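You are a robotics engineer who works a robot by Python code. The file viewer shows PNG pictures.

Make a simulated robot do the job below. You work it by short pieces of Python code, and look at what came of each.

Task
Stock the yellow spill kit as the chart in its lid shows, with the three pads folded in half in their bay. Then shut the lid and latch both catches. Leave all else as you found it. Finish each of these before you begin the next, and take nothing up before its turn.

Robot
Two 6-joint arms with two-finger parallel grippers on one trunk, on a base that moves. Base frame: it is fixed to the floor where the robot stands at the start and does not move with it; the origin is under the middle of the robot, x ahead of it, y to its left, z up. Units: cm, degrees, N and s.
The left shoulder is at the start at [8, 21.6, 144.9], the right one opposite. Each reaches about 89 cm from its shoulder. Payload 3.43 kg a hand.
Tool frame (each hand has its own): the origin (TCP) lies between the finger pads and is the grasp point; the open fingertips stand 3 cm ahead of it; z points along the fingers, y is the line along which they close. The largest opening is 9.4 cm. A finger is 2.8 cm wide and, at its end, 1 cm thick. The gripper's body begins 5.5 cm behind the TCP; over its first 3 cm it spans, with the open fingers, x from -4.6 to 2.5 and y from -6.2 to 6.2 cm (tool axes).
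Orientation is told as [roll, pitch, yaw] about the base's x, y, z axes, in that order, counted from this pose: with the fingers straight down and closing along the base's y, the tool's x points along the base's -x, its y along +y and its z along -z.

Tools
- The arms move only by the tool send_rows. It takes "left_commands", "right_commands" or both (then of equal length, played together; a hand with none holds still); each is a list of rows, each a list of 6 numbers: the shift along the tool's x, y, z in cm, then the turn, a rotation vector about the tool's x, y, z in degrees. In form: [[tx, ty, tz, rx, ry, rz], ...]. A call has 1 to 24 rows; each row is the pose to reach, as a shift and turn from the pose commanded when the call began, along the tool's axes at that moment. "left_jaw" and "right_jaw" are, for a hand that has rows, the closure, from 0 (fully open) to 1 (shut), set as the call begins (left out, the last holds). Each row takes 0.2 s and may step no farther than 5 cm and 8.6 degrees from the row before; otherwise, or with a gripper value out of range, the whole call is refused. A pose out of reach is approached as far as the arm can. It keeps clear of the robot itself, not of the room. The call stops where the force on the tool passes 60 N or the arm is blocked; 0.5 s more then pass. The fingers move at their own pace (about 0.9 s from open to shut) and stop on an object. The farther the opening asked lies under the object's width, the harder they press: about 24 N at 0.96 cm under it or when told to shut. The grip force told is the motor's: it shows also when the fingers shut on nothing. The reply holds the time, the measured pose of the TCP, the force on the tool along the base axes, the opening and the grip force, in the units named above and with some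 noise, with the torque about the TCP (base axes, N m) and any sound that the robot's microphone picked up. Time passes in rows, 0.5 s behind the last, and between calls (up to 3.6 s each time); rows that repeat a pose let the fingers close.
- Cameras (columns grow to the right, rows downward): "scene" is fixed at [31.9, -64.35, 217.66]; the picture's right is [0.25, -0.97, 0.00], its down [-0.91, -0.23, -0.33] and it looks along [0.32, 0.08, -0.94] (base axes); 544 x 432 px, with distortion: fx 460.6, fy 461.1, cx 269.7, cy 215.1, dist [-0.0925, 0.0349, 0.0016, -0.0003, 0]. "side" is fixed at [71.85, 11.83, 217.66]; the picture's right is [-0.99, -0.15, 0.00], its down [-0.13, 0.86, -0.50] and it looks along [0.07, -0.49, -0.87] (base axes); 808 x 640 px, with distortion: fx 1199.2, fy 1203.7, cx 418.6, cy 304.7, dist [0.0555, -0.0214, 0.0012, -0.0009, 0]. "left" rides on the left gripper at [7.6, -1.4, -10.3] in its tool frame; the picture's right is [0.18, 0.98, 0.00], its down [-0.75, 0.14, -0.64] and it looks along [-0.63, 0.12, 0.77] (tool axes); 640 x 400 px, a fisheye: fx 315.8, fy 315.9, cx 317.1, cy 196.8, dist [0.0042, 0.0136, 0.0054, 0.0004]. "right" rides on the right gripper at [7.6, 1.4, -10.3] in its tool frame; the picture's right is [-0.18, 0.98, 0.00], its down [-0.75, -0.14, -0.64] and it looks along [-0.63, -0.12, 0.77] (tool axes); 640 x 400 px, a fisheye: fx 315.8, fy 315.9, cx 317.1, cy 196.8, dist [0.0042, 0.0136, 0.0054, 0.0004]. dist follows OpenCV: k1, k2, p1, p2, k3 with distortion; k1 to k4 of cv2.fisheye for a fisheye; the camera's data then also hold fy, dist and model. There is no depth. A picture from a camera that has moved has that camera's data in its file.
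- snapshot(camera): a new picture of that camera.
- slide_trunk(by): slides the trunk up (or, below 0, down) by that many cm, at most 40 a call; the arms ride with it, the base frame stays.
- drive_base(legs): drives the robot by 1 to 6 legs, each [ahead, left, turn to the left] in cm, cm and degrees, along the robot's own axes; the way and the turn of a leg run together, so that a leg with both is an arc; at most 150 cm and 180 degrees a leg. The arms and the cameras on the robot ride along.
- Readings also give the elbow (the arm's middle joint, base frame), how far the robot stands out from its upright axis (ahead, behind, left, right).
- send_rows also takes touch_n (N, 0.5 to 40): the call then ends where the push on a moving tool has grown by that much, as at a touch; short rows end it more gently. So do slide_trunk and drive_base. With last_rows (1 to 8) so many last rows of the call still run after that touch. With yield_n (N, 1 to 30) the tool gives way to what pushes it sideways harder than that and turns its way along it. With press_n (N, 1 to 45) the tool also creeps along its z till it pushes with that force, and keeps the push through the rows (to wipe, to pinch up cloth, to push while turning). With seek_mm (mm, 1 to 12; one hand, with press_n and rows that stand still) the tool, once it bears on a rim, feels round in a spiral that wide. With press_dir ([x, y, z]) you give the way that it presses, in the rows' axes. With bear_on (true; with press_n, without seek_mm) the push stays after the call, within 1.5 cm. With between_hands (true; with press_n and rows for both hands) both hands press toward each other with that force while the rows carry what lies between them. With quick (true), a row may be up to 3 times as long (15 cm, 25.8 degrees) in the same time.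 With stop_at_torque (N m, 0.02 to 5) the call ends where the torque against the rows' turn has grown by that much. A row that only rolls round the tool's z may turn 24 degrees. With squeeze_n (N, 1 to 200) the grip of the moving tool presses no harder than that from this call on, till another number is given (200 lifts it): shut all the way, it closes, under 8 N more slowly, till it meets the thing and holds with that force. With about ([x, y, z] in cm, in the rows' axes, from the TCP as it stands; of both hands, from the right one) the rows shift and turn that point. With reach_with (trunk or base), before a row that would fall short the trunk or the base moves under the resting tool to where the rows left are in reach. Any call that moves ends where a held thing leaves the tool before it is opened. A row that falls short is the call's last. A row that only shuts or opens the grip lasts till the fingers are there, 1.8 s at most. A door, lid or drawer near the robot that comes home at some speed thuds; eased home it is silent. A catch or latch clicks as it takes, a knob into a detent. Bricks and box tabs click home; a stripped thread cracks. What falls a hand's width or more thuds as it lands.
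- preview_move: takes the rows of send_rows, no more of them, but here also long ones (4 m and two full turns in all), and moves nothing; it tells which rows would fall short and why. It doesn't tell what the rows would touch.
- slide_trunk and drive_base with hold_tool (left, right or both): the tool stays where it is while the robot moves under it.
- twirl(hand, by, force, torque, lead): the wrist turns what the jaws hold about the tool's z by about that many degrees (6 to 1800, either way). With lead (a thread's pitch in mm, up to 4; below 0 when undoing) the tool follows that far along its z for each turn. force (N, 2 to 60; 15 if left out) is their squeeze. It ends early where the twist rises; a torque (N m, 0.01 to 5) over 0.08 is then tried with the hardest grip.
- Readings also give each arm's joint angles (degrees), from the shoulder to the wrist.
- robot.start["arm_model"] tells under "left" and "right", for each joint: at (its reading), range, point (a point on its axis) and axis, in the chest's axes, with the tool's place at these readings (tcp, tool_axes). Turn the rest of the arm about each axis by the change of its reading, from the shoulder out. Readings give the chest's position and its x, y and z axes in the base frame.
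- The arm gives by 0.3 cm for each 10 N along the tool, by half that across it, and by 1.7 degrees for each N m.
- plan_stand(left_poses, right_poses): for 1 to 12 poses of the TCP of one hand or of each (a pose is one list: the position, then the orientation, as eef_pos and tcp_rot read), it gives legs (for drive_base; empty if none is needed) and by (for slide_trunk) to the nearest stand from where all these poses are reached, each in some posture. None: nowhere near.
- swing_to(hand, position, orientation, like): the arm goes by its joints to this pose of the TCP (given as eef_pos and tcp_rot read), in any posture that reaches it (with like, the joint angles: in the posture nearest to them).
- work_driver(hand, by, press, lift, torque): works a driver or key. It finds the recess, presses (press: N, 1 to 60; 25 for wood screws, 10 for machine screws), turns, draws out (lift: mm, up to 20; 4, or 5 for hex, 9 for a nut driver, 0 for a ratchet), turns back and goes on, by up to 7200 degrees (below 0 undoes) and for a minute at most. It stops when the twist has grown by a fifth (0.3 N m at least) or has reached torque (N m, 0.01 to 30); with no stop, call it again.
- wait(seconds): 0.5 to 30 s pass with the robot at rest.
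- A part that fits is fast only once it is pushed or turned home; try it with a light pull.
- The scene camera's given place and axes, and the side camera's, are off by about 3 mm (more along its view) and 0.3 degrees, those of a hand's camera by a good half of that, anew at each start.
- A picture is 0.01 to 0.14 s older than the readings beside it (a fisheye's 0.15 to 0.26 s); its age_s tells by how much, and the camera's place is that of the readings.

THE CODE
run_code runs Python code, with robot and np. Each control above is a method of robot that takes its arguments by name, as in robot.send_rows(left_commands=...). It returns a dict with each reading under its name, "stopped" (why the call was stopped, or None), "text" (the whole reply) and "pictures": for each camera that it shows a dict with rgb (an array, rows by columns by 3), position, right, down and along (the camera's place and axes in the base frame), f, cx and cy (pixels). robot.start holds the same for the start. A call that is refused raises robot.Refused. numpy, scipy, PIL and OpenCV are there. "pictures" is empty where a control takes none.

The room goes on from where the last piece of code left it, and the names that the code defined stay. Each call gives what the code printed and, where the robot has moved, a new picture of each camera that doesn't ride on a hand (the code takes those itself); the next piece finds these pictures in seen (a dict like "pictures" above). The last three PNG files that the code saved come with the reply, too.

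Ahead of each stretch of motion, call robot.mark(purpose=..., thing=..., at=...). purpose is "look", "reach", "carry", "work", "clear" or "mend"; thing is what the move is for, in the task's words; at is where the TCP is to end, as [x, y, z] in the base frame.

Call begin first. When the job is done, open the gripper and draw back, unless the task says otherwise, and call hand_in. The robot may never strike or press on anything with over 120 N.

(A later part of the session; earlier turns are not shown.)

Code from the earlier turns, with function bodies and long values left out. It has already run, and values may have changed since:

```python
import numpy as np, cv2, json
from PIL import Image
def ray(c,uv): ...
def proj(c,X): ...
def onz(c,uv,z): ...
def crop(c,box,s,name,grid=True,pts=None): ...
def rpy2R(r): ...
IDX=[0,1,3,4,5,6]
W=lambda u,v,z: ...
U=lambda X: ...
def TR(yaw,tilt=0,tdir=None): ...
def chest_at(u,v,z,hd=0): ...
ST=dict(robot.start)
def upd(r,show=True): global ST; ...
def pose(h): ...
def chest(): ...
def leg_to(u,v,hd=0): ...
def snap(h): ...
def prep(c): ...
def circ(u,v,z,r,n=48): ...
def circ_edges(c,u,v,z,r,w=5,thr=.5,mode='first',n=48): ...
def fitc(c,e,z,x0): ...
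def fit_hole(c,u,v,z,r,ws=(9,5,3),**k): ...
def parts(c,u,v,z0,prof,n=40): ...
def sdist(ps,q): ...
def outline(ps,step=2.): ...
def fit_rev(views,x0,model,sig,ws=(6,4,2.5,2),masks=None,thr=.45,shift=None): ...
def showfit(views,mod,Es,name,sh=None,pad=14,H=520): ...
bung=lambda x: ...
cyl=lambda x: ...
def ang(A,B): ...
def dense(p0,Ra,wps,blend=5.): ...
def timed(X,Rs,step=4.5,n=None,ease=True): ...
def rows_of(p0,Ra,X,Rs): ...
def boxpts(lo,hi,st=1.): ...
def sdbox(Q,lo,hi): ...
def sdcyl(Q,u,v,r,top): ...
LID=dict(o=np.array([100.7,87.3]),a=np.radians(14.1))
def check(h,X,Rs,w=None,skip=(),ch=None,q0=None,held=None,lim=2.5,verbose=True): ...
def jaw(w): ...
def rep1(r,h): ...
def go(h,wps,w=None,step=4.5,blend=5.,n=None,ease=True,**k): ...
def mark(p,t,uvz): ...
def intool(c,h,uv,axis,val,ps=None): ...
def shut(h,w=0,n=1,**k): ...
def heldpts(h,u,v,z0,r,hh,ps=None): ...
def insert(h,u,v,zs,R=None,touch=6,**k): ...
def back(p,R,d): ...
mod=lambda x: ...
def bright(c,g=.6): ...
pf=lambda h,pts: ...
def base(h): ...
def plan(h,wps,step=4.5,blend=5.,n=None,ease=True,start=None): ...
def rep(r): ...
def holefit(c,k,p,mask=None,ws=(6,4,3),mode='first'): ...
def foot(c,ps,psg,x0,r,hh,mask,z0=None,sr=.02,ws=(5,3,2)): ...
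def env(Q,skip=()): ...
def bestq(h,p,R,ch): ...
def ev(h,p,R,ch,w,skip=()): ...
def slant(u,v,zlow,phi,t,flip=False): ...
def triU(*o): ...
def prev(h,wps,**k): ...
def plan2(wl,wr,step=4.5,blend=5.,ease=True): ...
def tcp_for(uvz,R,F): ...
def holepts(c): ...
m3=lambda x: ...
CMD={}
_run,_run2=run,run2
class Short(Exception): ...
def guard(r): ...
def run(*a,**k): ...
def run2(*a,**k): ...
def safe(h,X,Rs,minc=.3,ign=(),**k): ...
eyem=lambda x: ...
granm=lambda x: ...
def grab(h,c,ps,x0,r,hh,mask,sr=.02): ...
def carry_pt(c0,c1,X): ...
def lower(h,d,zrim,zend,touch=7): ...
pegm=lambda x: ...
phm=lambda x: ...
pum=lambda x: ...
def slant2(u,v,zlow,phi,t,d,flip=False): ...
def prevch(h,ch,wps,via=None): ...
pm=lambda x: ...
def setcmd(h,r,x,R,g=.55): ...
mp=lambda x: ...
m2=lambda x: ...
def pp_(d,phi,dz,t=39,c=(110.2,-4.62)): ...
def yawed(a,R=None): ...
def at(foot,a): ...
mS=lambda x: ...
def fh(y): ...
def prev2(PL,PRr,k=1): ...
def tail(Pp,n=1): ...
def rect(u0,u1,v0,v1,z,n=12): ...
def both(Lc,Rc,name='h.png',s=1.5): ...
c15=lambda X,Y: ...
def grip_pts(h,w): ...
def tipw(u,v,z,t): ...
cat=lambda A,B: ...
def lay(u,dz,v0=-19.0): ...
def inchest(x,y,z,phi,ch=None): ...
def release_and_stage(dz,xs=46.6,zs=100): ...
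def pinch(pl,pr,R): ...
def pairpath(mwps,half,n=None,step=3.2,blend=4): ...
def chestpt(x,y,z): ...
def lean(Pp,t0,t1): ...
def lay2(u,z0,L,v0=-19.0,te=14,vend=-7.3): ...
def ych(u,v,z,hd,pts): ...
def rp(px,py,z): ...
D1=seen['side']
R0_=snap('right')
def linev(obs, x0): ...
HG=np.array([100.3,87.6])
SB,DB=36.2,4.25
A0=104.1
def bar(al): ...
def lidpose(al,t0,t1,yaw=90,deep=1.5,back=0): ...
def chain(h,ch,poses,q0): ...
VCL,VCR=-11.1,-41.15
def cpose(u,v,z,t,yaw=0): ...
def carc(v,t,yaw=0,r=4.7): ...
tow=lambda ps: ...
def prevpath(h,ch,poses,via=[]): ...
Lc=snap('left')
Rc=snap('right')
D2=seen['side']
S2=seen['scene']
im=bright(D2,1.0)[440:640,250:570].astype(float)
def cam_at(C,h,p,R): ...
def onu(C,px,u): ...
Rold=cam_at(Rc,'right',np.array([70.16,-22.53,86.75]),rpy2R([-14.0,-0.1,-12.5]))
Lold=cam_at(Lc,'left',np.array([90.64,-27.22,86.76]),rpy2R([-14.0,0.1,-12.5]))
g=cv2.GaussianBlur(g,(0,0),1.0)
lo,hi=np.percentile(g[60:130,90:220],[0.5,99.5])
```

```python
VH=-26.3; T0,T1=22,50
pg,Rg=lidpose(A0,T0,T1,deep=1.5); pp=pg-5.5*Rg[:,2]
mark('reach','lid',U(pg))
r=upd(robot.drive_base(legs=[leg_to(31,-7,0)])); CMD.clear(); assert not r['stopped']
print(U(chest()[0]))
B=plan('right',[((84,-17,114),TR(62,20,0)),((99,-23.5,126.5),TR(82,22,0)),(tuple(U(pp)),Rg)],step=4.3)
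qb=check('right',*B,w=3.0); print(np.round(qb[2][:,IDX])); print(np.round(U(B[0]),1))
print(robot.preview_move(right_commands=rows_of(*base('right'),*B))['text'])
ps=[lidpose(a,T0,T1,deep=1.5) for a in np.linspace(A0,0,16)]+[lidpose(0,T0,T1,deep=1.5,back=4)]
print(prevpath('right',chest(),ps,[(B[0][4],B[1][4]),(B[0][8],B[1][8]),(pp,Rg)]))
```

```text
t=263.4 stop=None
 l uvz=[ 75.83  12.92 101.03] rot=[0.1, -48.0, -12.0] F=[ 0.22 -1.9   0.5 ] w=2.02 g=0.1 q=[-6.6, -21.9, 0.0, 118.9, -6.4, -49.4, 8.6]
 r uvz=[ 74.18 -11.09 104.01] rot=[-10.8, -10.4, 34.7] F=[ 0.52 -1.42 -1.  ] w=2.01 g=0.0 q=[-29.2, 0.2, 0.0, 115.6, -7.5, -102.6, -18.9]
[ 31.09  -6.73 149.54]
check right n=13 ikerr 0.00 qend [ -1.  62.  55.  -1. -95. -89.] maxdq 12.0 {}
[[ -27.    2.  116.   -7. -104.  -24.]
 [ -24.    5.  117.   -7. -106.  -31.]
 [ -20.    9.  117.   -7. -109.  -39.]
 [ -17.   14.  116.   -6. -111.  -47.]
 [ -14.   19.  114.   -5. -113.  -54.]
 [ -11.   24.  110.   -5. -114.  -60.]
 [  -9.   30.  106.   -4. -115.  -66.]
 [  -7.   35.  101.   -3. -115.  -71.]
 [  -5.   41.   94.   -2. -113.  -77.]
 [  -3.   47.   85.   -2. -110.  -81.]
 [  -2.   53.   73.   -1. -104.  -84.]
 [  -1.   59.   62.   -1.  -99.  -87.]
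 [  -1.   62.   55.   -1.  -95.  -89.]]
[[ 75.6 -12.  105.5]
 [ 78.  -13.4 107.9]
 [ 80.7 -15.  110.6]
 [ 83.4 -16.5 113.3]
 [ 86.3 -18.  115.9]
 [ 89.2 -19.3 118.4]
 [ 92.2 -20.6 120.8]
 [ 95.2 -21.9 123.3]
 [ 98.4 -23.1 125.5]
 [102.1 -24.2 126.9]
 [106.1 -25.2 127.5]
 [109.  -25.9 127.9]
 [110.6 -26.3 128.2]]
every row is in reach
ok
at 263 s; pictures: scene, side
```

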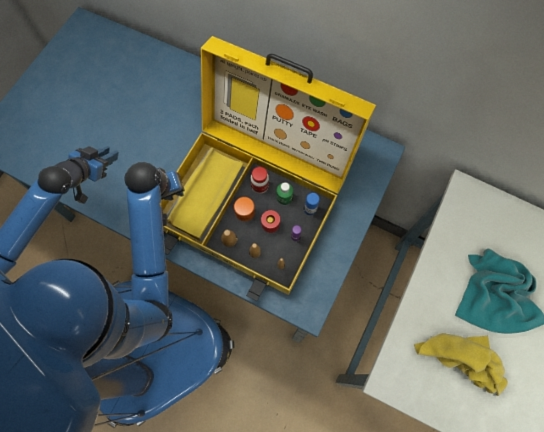

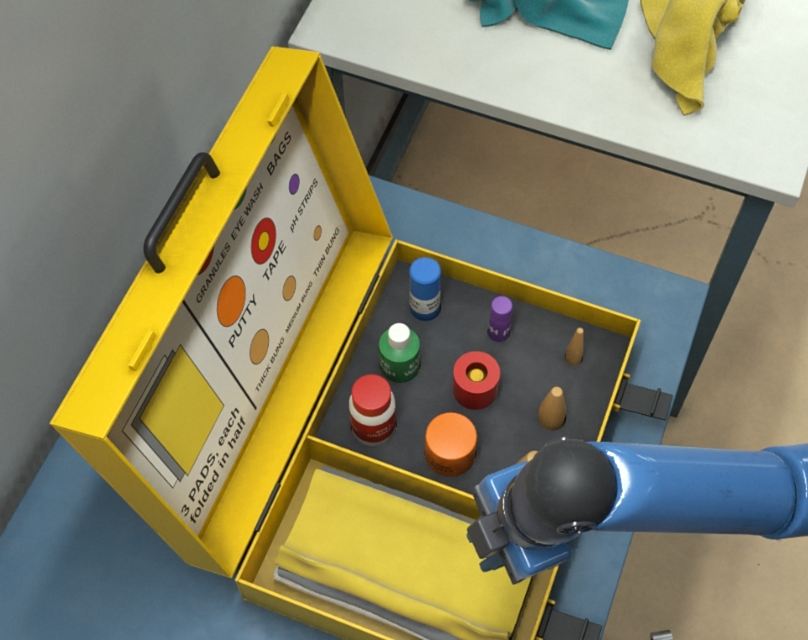

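```python
Rh0=snap('right'); Lh0=snap('left')
B=plan('right',[((84,-17,114),TR(62,25,0)),((99,-23.5,126.5),TR(82,28,0)),(tuple(U(pp)),Rg)],step=4.3)
qs=safe('right',*B,w=3.0); print(np.round(qs[:,5]))
assert robot.preview_move(right_commands=rows_of(*base('right'),*B))['text'].startswith('every')
r=run('right',*tail(B),w=3.0)
Rc=snap('right'); both(Rh0,Rc)
```

```text
check right n=13 ikerr 0.00 qend [ -1.  62.  55.  -1. -95. -89.] maxdq 13.0 {}
[-103. -105. -106. -106. -108. -109. -110. -110. -109. -107. -103.  -98.
  -95.]
t=266.6 stop=None
 r uvz=[110.55 -26.27 128.26] rot=[-22.0, -0.3, 77.4] F=[ 0.22 -1.9  -1.7 ] w=3.01 g=0.1 q=[-0.8, 61.8, 0.0, 56.1, -0.3, -95.9, -88.5]
at 267 s; pictures: scene, side, h.png
```

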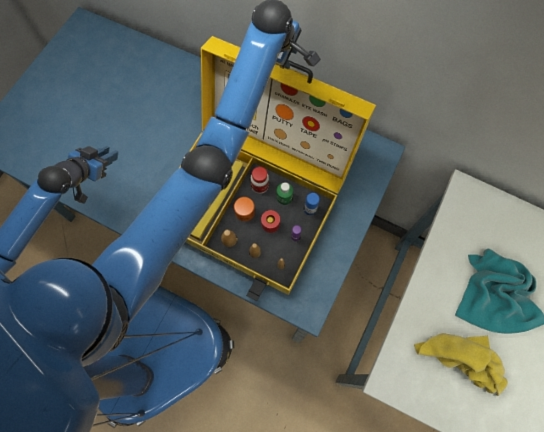

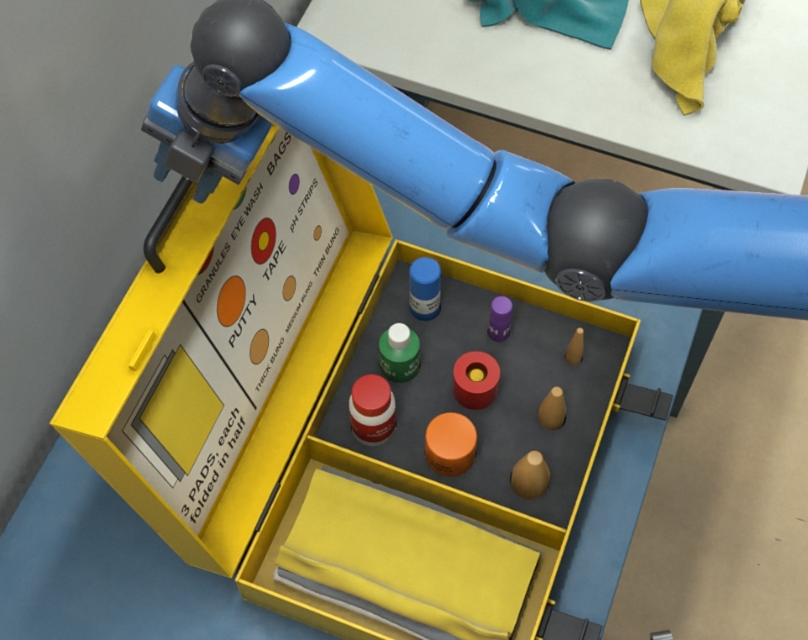

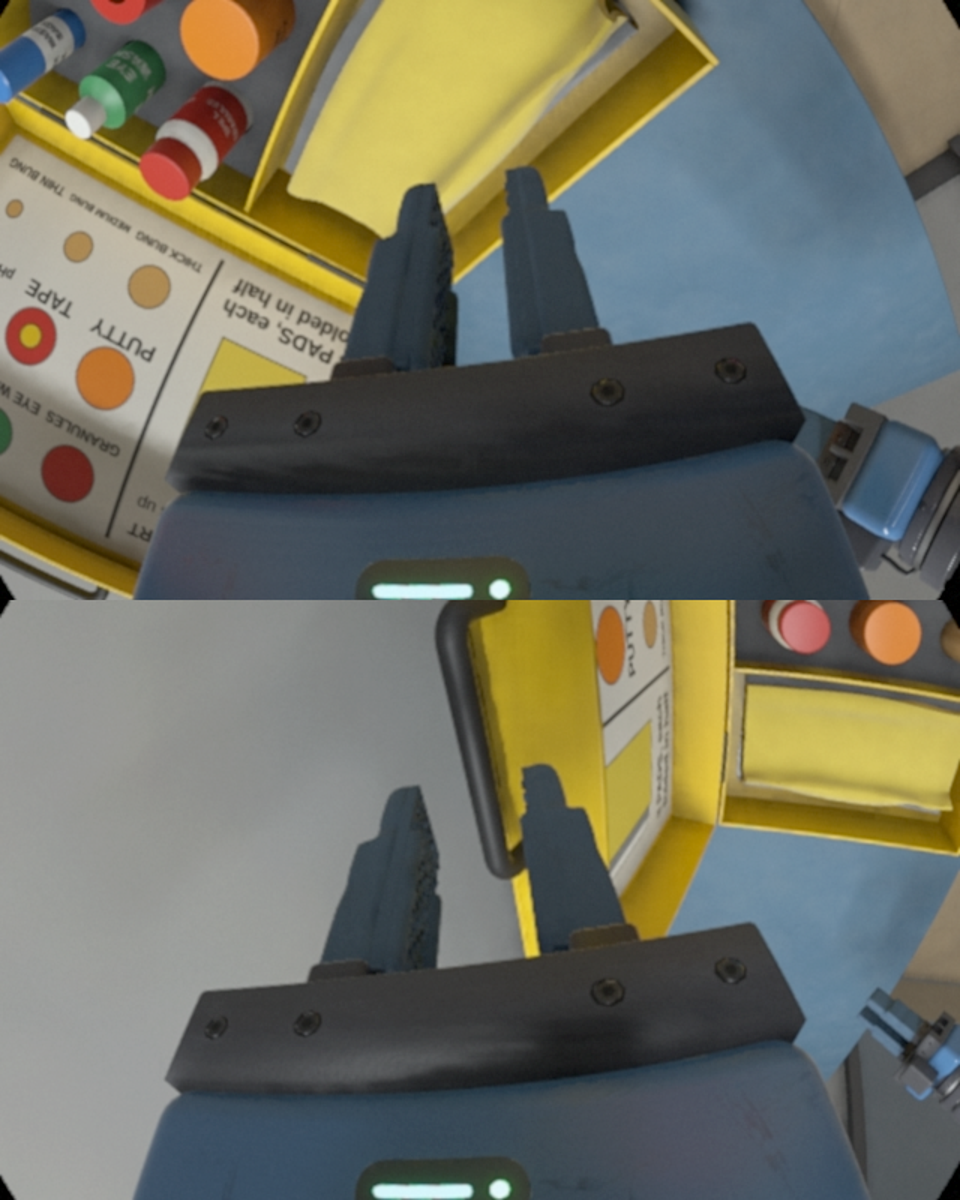

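```python
def lidpt(s,d,v,al=A0):
    a=np.radians(al); q=HG+s*np.array([-np.cos(a),np.sin(a)])+d*np.array([np.sin(a),np.cos(a)]); return W(q[0],v,q[1])
pts=[lidpt(SB,DB,v) for v in np.linspace(-31,-21.6,8)]+[lidpt(s,DB,v) for v in(-20.3,-32.3) for s in (33,34,35,36.2)]+[lidpt(0,0,v) for v in np.linspace(-25,-2.4,10)]+[lidpt(32.9,0,v) for v in np.linspace(-32,-2.4,12)]+[lidpt(32.9,6,v) for v in np.linspace(-32,-2.4,12)]
Pp=proj(Rc,np.array(pts)); crop(Rc,(270,0,520,250),5,'a.png',pts=Pp)
Pp=proj(Rh0,np.array(pts+[lidpt(0,0,v) for v in np.linspace(-50,-25,10)])); crop(Rh0,(0,40,320,400),3,'b.png',pts=Pp);
```

```text
at 267 s; pictures: a.png, b.png
```

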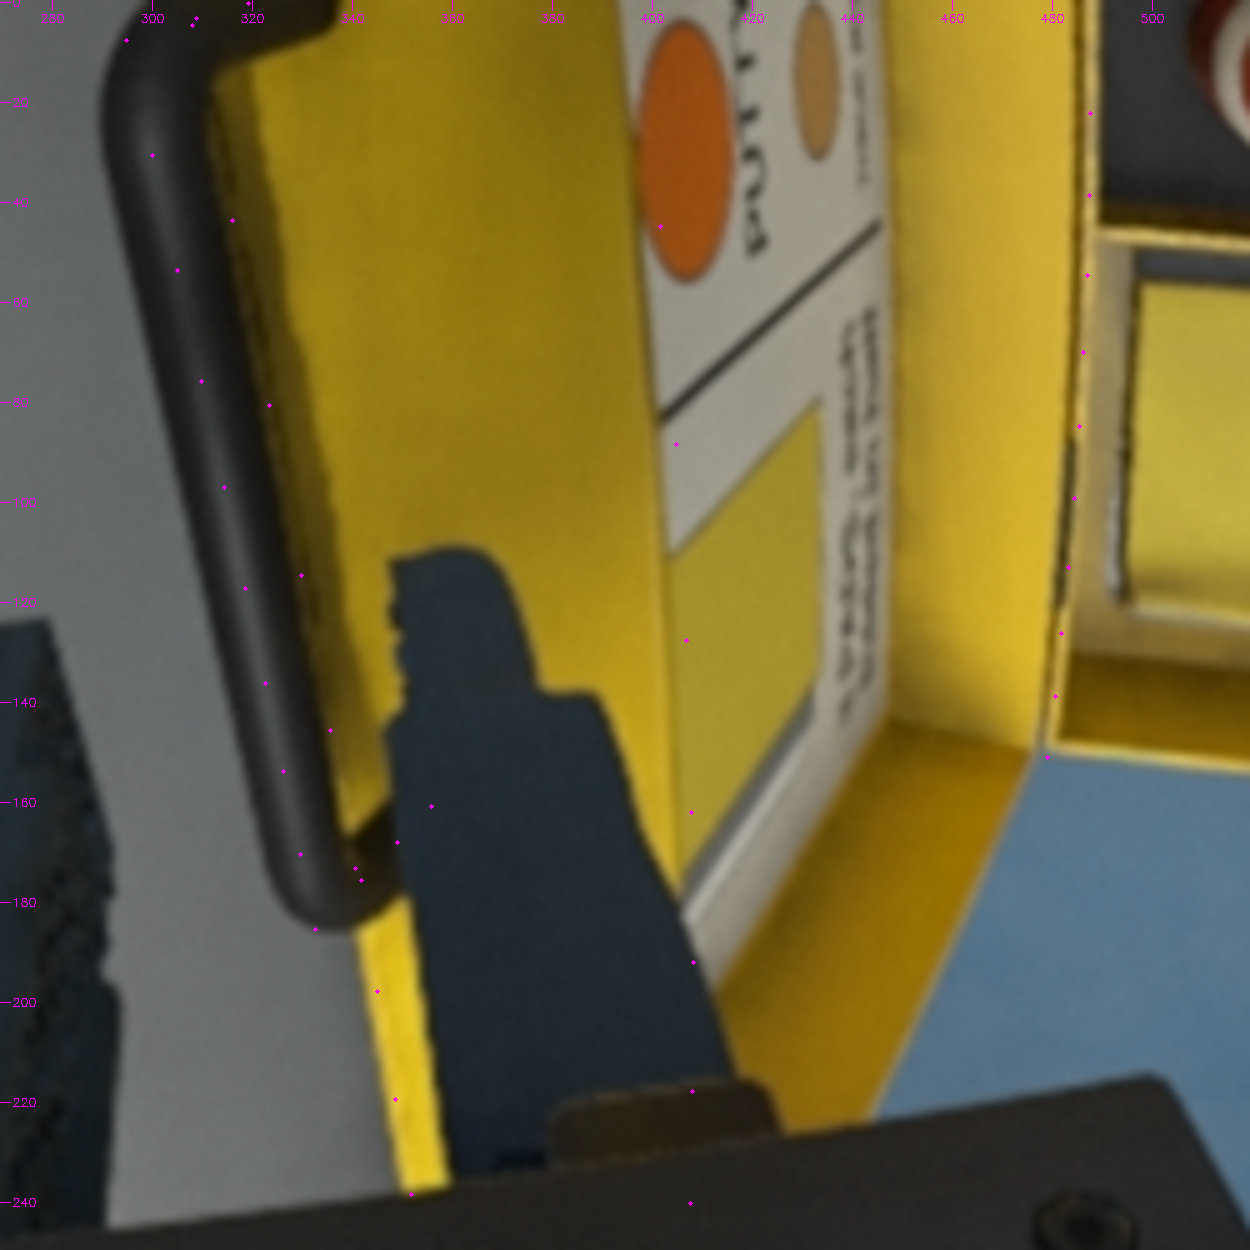

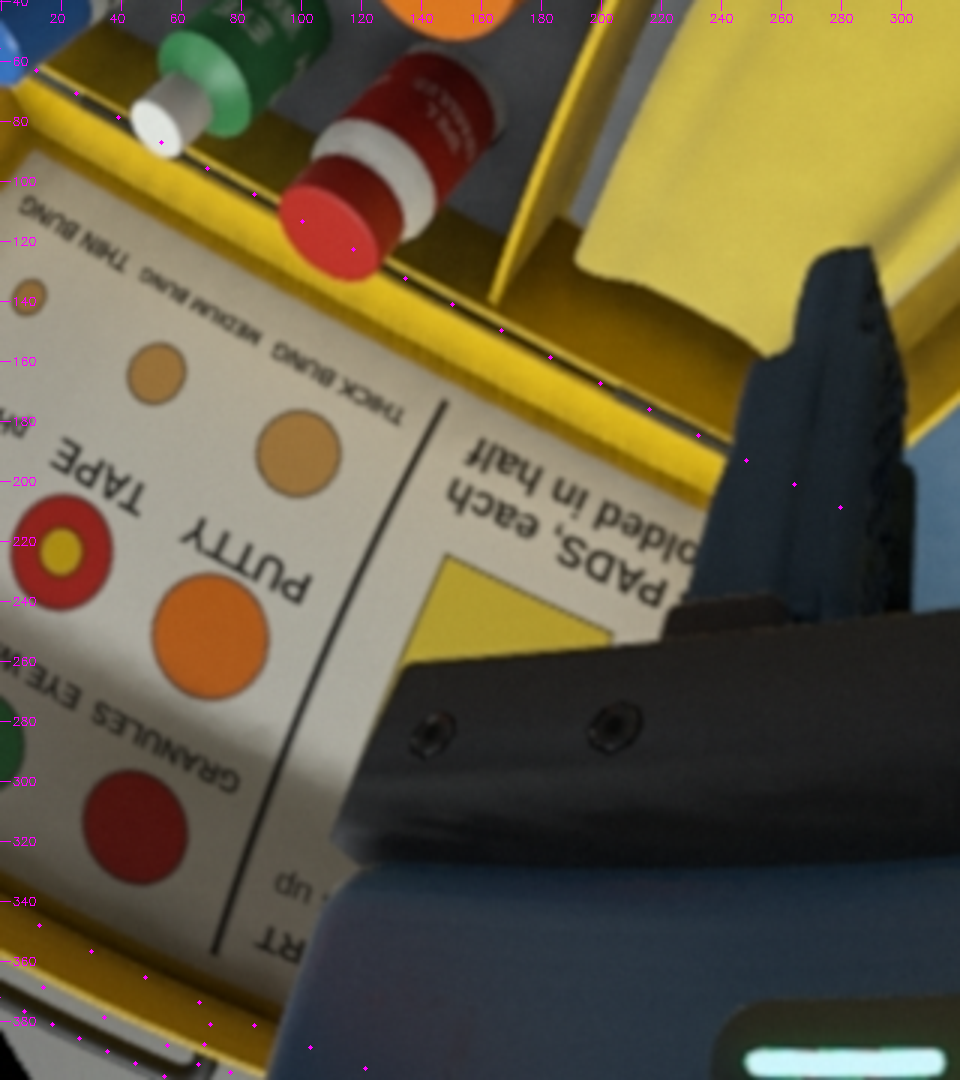

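```python
im=dict(Rh0); im['rgb']=bright(Rh0,.6); crop(im,(0,320,110,400),11,'a.png');
```

```text
at 267 s; pictures: a.png
```

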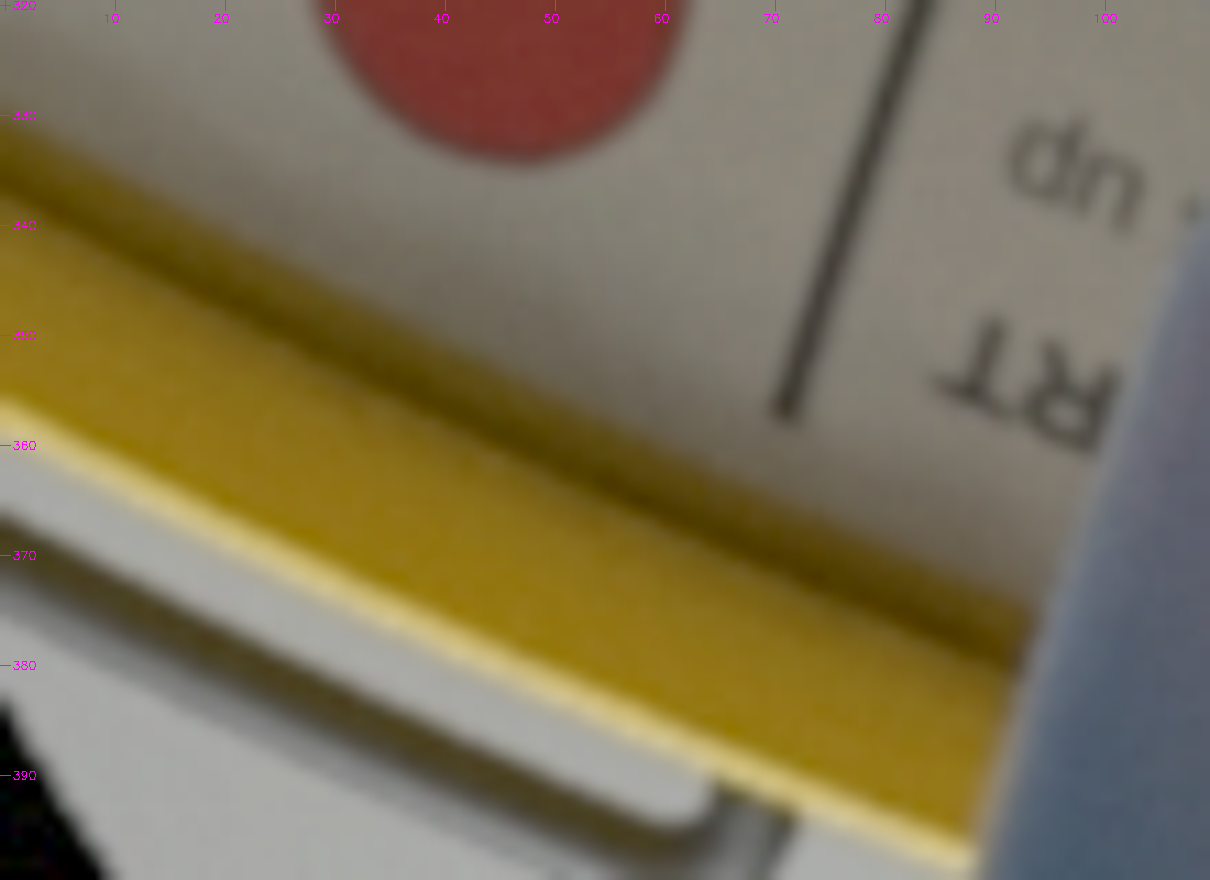

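```python
b_,e=linev([(Rc,(301.3,30)),(Rc,(317,115)),(Rc,(329,165)),(Rh0,(10,375.8)),(Rh0,(40,390.6))],[113,122]); print('bar',b_,e)
f_,e=linev([(Rc,(397.5,45)),(Rc,(402.3,100)),(Rh0,(20,369.6)),(Rh0,(60,387.6))],[108,119]); print('rim',f_,e)
h_,e=linev([(Rc,(483.3,92)),(Rc,(481.5,118)),(Rh0,(206,170.8)),(Rh0,(232,183.3))],[100,87]); print('hinge',h_,e)
d=f_-h_; L=np.linalg.norm(d); a=np.degrees(np.arctan2(d[1],-d[0])); print(L,a)
q=b_-h_; print('s,d',q@d/L,q@np.array([d[1],-d[0]])/L,'R',np.linalg.norm(q))
p,R=pose('right'); print('bar in tool',R.T@(W(b_[0],VH,b_[1])-p))
# bar diameter
print(np.linalg.norm(onz(Rc,(300,75),b_[1])-onz(Rc,(319.5,71.5),b_[1])))
```

```text
bar [113.32 121.49] [-0.06  0.08 -0.02 -0.03  0.03]
rim [108.57 119.3 ] [ 0.02 -0.02  0.03 -0.03]
hinge [100.51  87.38] [ 0.03 -0.03  0.07 -0.07]
32.92187722472703 104.17131504210494
s,d 36.208135759180834 4.069288002185327 R 36.436083763214725
bar in tool [ 0.07 -0.04  7.32]
1.2676967311402119
at 267 s; pictures: none, as the robot has not moved
```

```python
HG=np.array([100.55,87.4]); SB,DB=36.2,4.1; A0=104.17
pg,Rg=lidpose(A0,T0,T1,deep=1.5); print(bar(A0),bar(0))
B=plan('right',[(tuple(U(pg)),Rg)],n=5)
check('right',*B,w=2.4)
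mark('reach','lid',U(pg))
r=run('right',*B,w=2.4); assert np.linalg.norm(ST['right_wrist_force'])<7
Rc=snap('right'); crop(Rc,(200,0,520,280),3,'a.png')
n=24; s=np.linspace(0,1,n+1)[1:]
sp=np.minimum(1,np.minimum((np.arange(n)+.7)/4.5,(n-np.arange(n)-.2)/4.0)); f=np.cumsum(sp)/sp.sum()
alr=A0+(6-A0)*f; print(np.round(alr,1))
ps=[lidpose(a,T0,T1,deep=1.5) for a in alr]; X=np.array([p for p,R in ps]); Rs=np.array([R for p,R in ps])
print(np.round(np.linalg.norm(np.diff(X,axis=0),axis=1),1))
t=robot.preview_move(right_commands=rows_of(*base('right'),X,Rs))['text']; print(t)
```

```text
[113.39 121.49] [64.35 91.5 ]
check right n=5 ikerr 0.00 qend [ -1.  64.  41.  -1. -83. -89.] maxdq 4.0 {'fing-lid': (-1.0, 4)}
t=268.1 stop=None
 r uvz=[112.83 -26.23 122.83] rot=[-22.1, 0.2, 77.4] F=[-0.63 -0.86  0.7 ] w=2.42 g=0.0 q=[-0.9, 63.8, 0.0, 41.7, -0.8, -83.5, -88.5]
[103.4 101.6  98.7  94.7  89.8  85.   80.2  75.3  70.5  65.6  60.8  55.9
  51.1  46.2  41.4  36.5  31.7  26.8  22.   17.1  12.5   9.2   7.    6. ]
[1.2 1.9 2.6 3.1 3.1 3.1 3.1 3.1 3.1 3.1 3.1 3.1 3.1 3.1 3.1 3.1 3.1 3.1
 3.1 3.  2.2 1.4 0.6]
every row is in reach
at 268 s; pictures: scene, side, a.png
```

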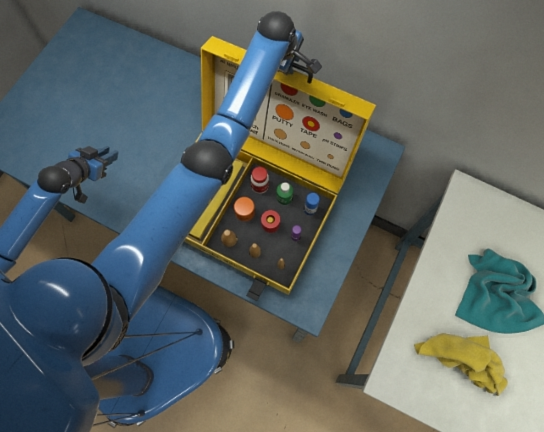

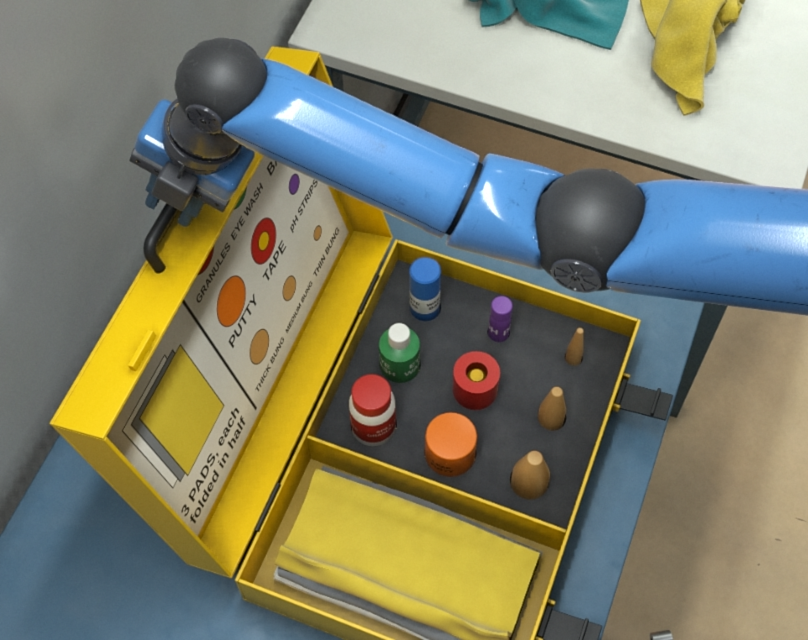

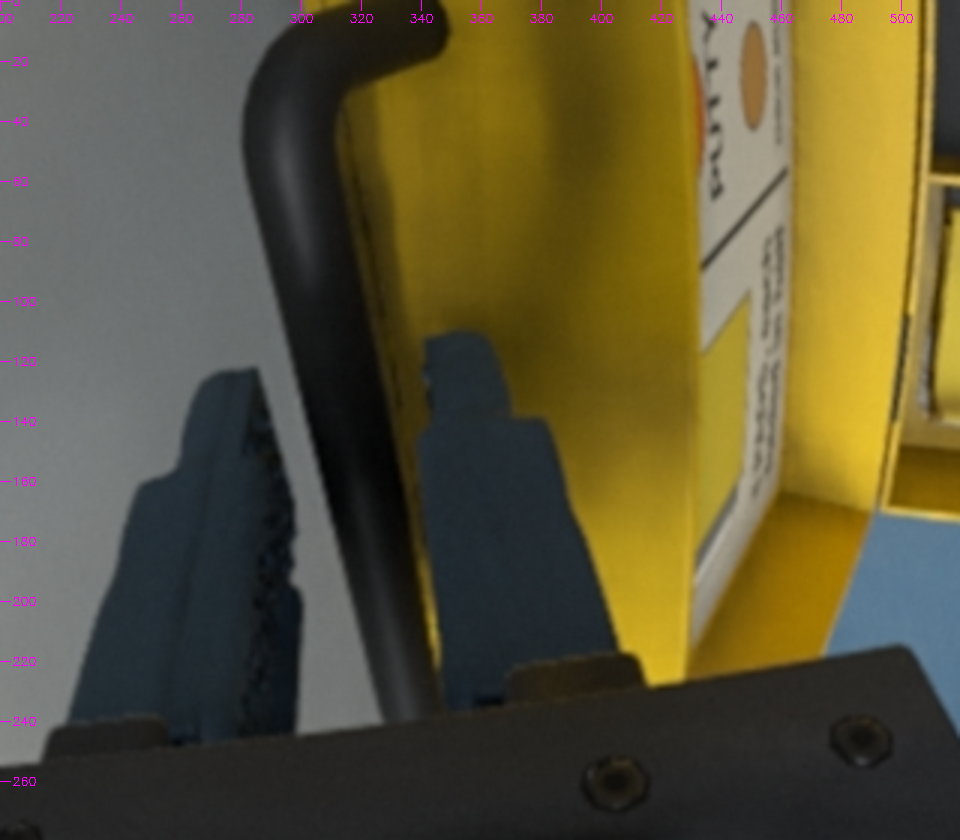

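```python
mark('work','lid',U(lidpose(0,T0,T1,deep=1.5)[0]))
r=run('right',X,Rs,w=1.7)
print([l for l in r['text'].split('\n') if 'sound' in l or 'heard' in l])
Rc=snap('right'); Lc=snap('left'); both(Lc,Rc)
```

```text
t=273.3 stop=None
 r uvz=[ 63.81 -26.28  96.17] rot=[-48.6, 0.2, 77.3] F=[-1.59 -0.67 -3.9 ] w=1.77 g=1.2 q=[-10.7, -41.2, 0.0, 119.5, -16.8, -31.4, -68.0]
[]
at 273 s; pictures: scene, side, h.png
```

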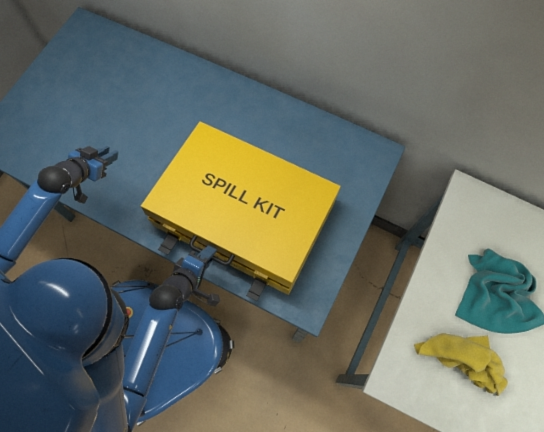

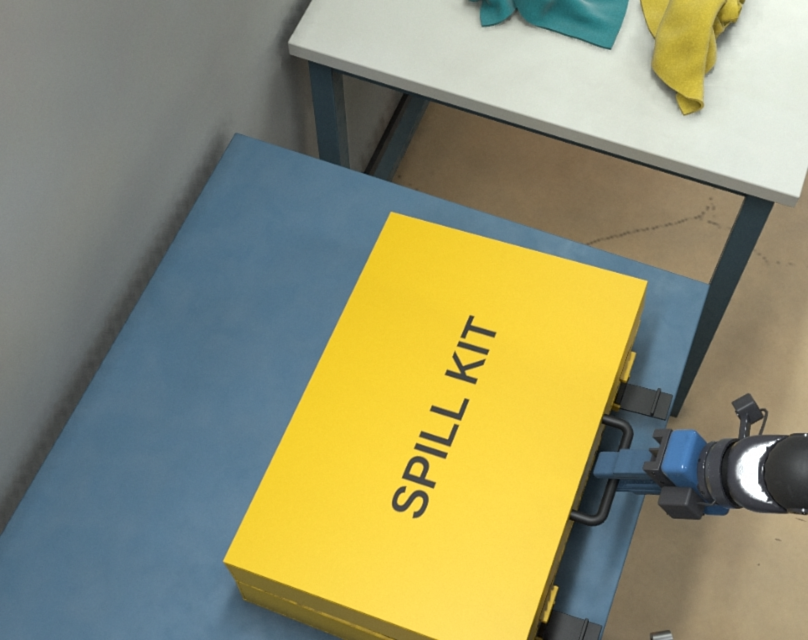

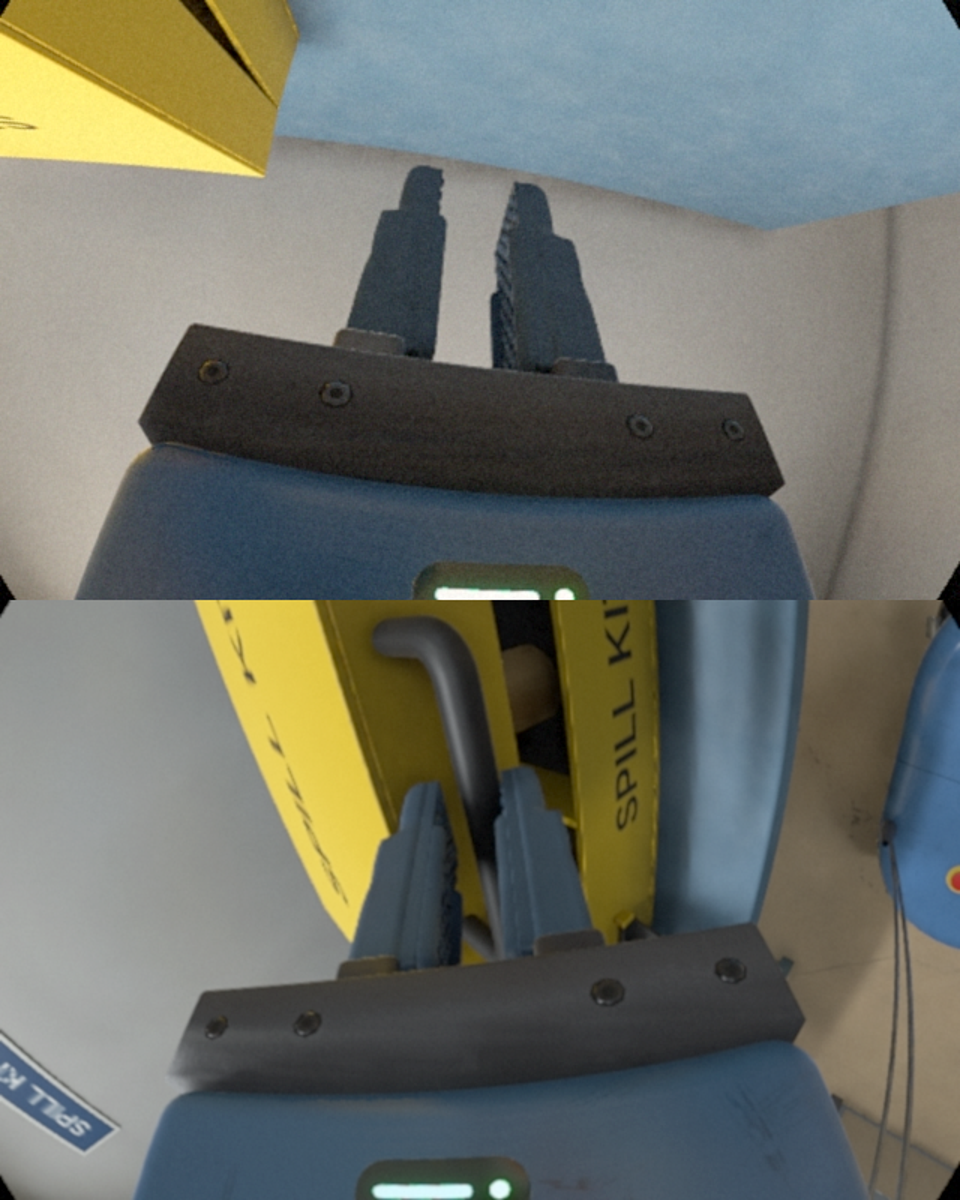

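```python
ps=[lidpose(a,T0,T1,deep=1.5) for a in (5,4,3,2.1,1.3,.6,0,-.5,-.9)]; X=np.array([p for p,R in ps]); Rs=np.array([R for p,R in ps])
assert robot.preview_move(right_commands=rows_of(*base('right'),X,Rs))['text'].startswith('every')
r=_run('right',X,Rs,touch_n=11)
print(r['text'][:400])
Rc=snap('right'); Lc=snap('left'); both(Lc,Rc)
```

```text
t=275.6 stop=None
 r uvz=[ 63.24 -26.25  92.12] rot=[-50.4, 0.1, 77.5] F=[ 0.15 -0.68  4.4 ] w=1.8 g=2.4 q=[-11.6, -39.8, 0.0, 110.2, -25.2, -22.6, -58.7]
clock: 275.6
left_eef_pos: [76.84, -3.9, 101.02]
left_tcp_rot: [0.0, -48.0, -11.9]
left_wrist_force: [-0.8, -2.3, 1.0]
left_wrist_torque: [0.22, -0.12, 0.23]
left_grip_width: 2.02
left_gripper_force: 0.0
left_joint angles: [-6.6, -21.9, 0.0, 118.9, -6.4, -49.4, 8.6]
left_elbow: [31.6, 9.4, 114.6]
right_eef_pos: [55.96, -39.46, 92.12]
right_tcp_rot: [-50.4, 0.1, 77.5]
right_wrist_force: [0.0, -0.7,
at 276 s; pictures: scene, side, h.png
```

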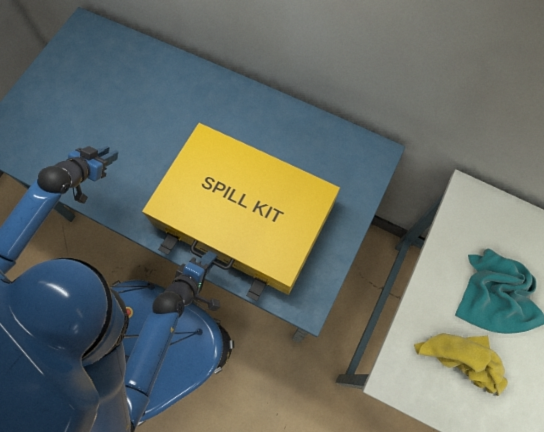

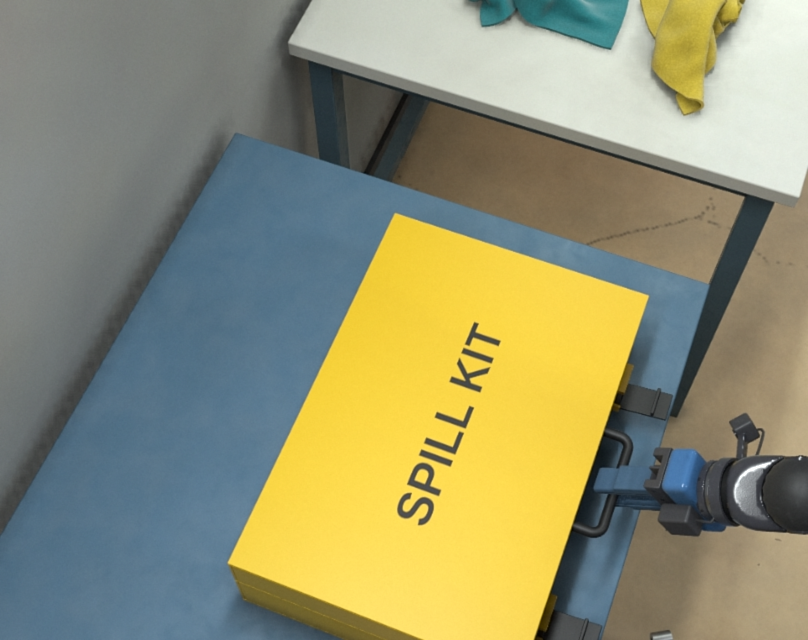

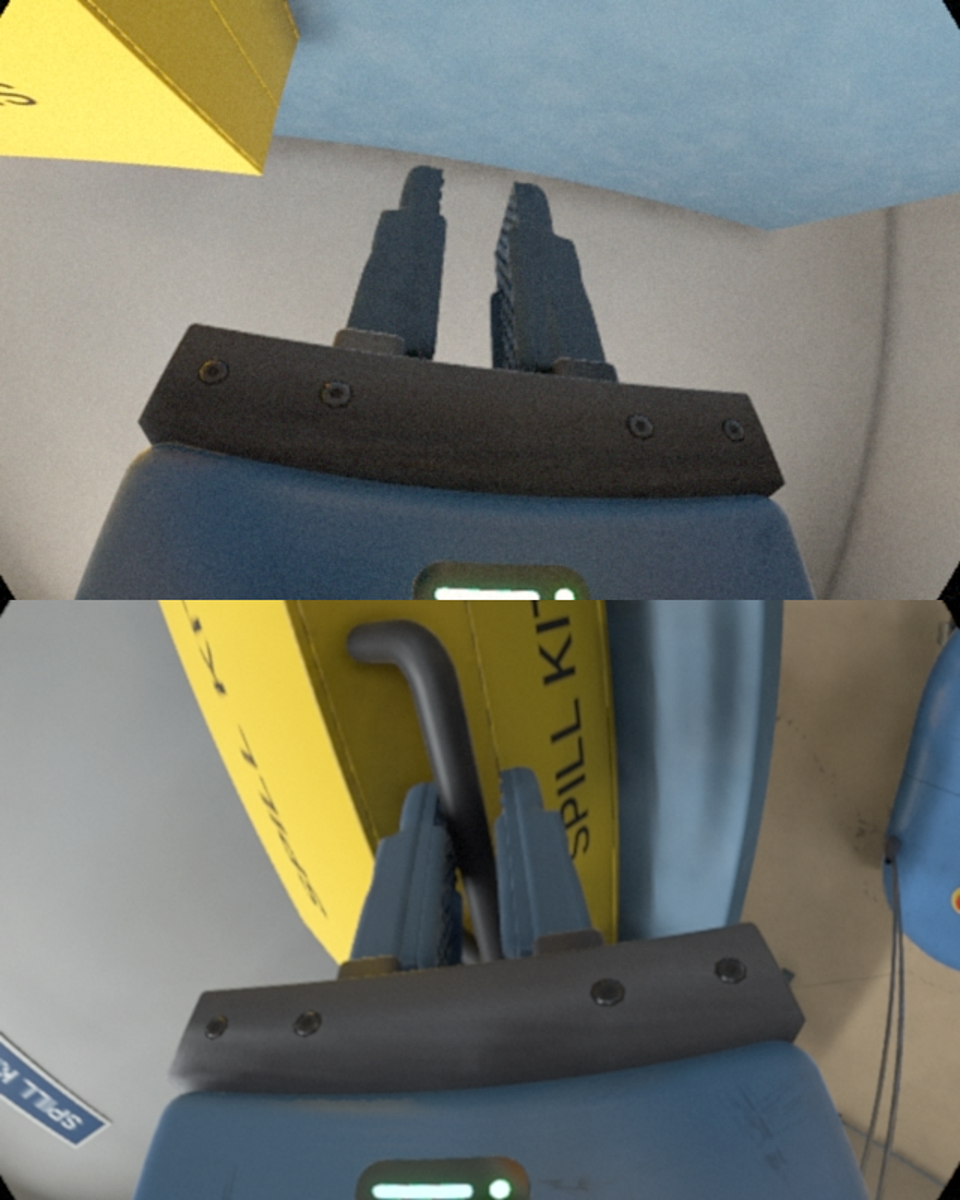

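```python
ps=[lidpose(a,T0,T1,deep=1.5,back=b) for a,b in ((-.3,0),(0,.6),(0,2.0),(0,3.5),(0,4.5))]; X=np.array([p for p,R in ps]); Rs=np.array([R for p,R in ps])
t=robot.preview_move(right_commands=rows_of(*base('right'),X,Rs))['text']; print(t); assert t.startswith('every')
mark('clear','lid',U(X[-1]))
r=run('right',X,Rs,w=2.8)
assert np.linalg.norm(ST['right_wrist_force'])<5
mark('reach','catches',(55.3,-26.1,84))
r=upd(robot.drive_base(legs=[leg_to(11,-24,0)])); CMD.clear(); assert not r['stopped']
print(U(chest()[0]))
Rc=snap('right'); Lc=snap('left'); both(Lc,Rc)
```

```text
every row is in reach
t=277.0 stop=None
 r uvz=[ 59.7  -26.32  95.33] rot=[-49.7, -0.1, 77.5] F=[-2.33 -2.88 -0.7 ] w=2.81 g=0.0 q=[-18.8, -47.0, 0.0, 118.6, -33.0, -27.5, -47.1]
t=279.5 stop=None
 l uvz=[ 56.19  -4.7  100.93] rot=[-0.1, -47.9, -12.4] F=[-1.45 -0.84  1.8 ] w=2.02 g=0.1 q=[-6.6, -21.9, 0.0, 118.9, -6.4, -49.4, 8.6]
 r uvz=[ 39.71 -43.88  95.31] rot=[-49.6, -0.1, 76.9] F=[-0.27 -0.16 -1.3 ] w=2.81 g=0.1 q=[-18.8, -46.9, 0.0, 118.6, -33.0, -27.5, -47.1]
[ 11.32 -23.83 149.54]
at 280 s; pictures: scene, side, h.png
```

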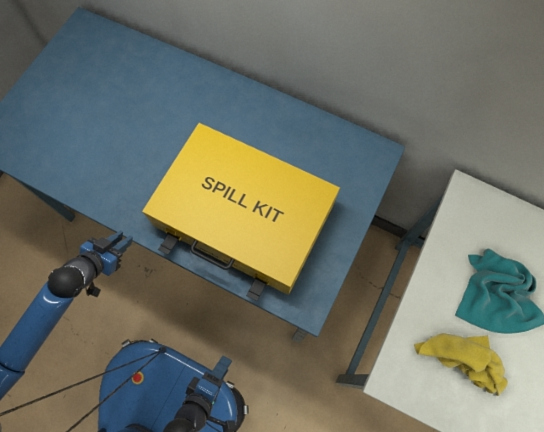

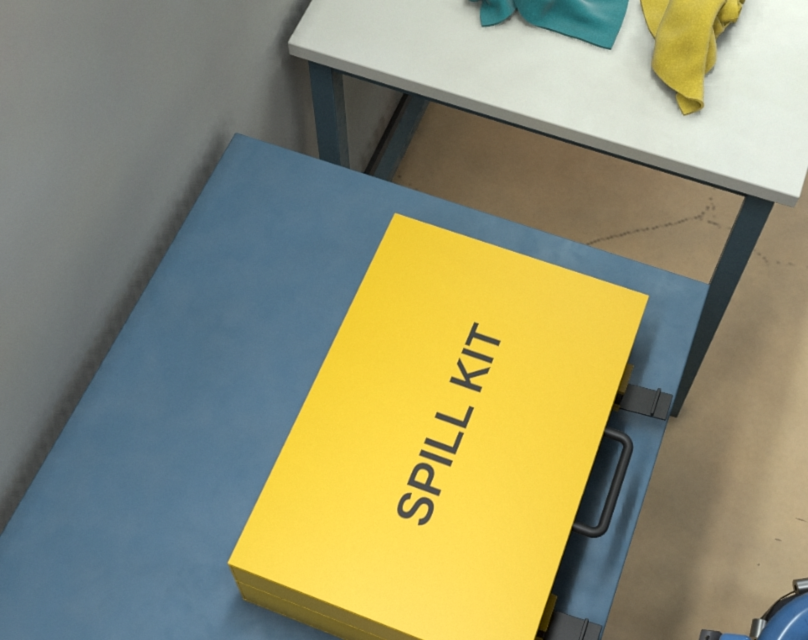

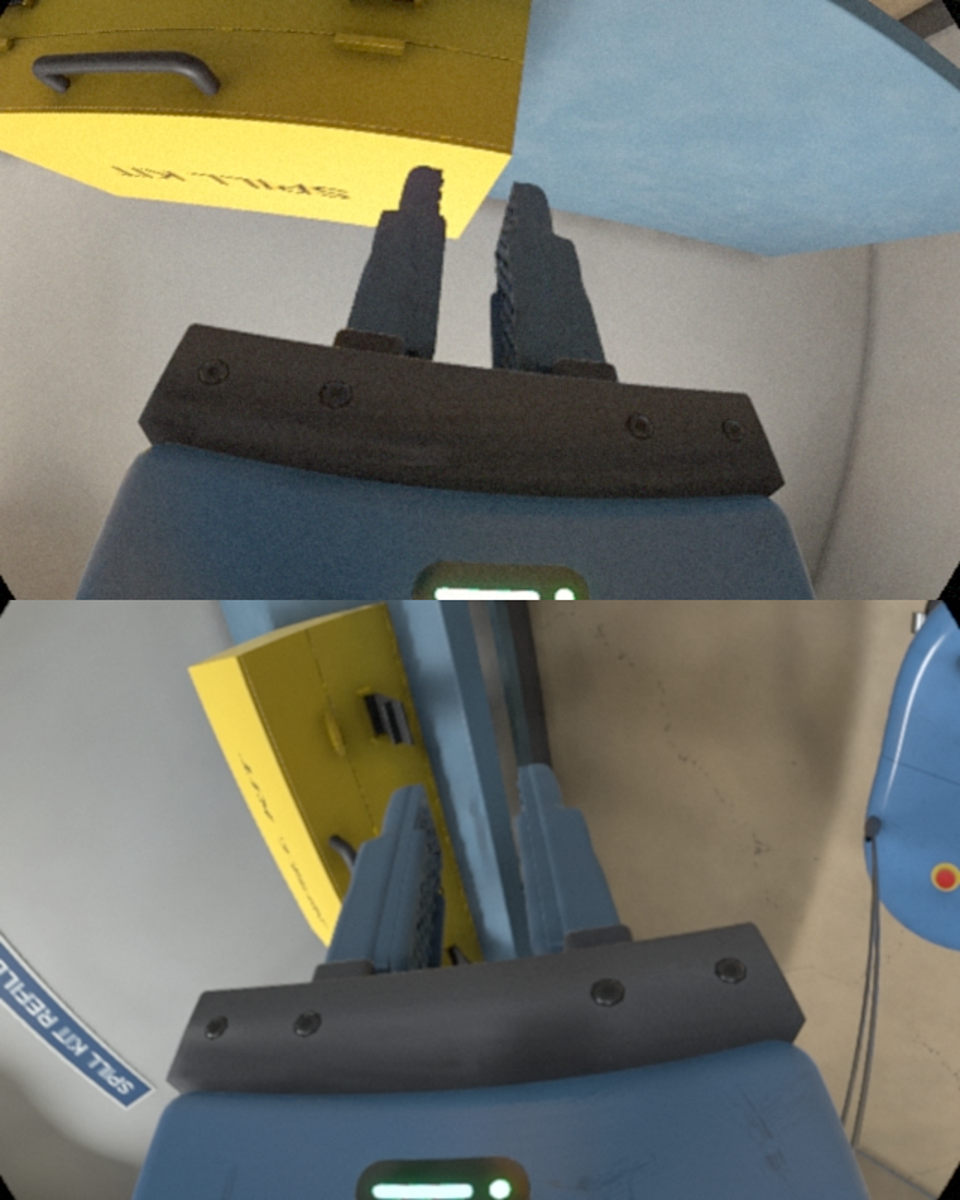

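```python
TC=50
LID['a']=np.radians(-90)
(pL,RL),(pR,RR)=cpose(58.6,VCL,83.2,TC),cpose(58.6,VCR,83.2,TC)
PL,PR=plan2([(tuple(U(pL)),RL)],[(tuple(U(pR)),RR)],step=3.5)
qa=check('left',*PL,w=2.0); qb=check('right',*PR,w=2.8); t=prev2(PL,PR); print(t)
print(np.round(qa[2][:,IDX])[::2]); print(np.round(qb[2][:,IDX])[::2])
for h,v,q in (('left',VCL,qa[2][-1]),('right',VCR,qb[2][-1])):
    ps=carc(v,TC); qs,es,P=chain(h,chest(),ps,q); print(h,es.max().round(2),np.round(qs[[0,2,5,-1]]),prevpath(h,chest(),ps))
```

```text
check left n=13 ikerr 0.00 qend [-23. -14.  80. -45. -25.  57.] maxdq 6.0 {}
check right n=13 ikerr 0.00 qend [-12. -16.  82. -30. -18.  36.] maxdq 9.0 {}
every row is in reach
[[ -7. -22. 117.  -7. -48.  10.]
 [-10. -22. 112. -11. -43.  15.]
 [-13. -21. 106. -16. -38.  21.]
 [-16. -20. 100. -22. -34.  29.]
 [-19. -18.  93. -29. -30.  38.]
 [-22. -16.  85. -39. -27.  50.]
 [-23. -14.  80. -45. -25.  57.]]
[[-17. -45. 117. -31. -27. -45.]
 [-15. -40. 112. -27. -26. -36.]
 [-13. -35. 107. -26. -25. -23.]
 [-13. -30. 101. -25. -24.  -8.]
 [-12. -25.  94. -26. -22.   8.]
 [-12. -19.  86. -28. -20.  25.]
 [-12. -16.  82. -30. -18.  36.]]
left 0.0 [[-24. -14.  80. -46. -25.  58.]
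 [-20.  -9.  76. -40. -24.  50.]
 [-20. -11.  85. -31. -30.  41.]
 [-17.  -7.  85. -25. -33.  32.]] ok
right 0.0 [[-12. -16.  81. -30. -18.  37.]
 [-10. -11.  78. -24. -19.  29.]
 [-10. -13.  86. -18. -25.  22.]
 [ -8.  -8.  87. -13. -30.  17.]] ok
at 280 s; pictures: scene, side
```

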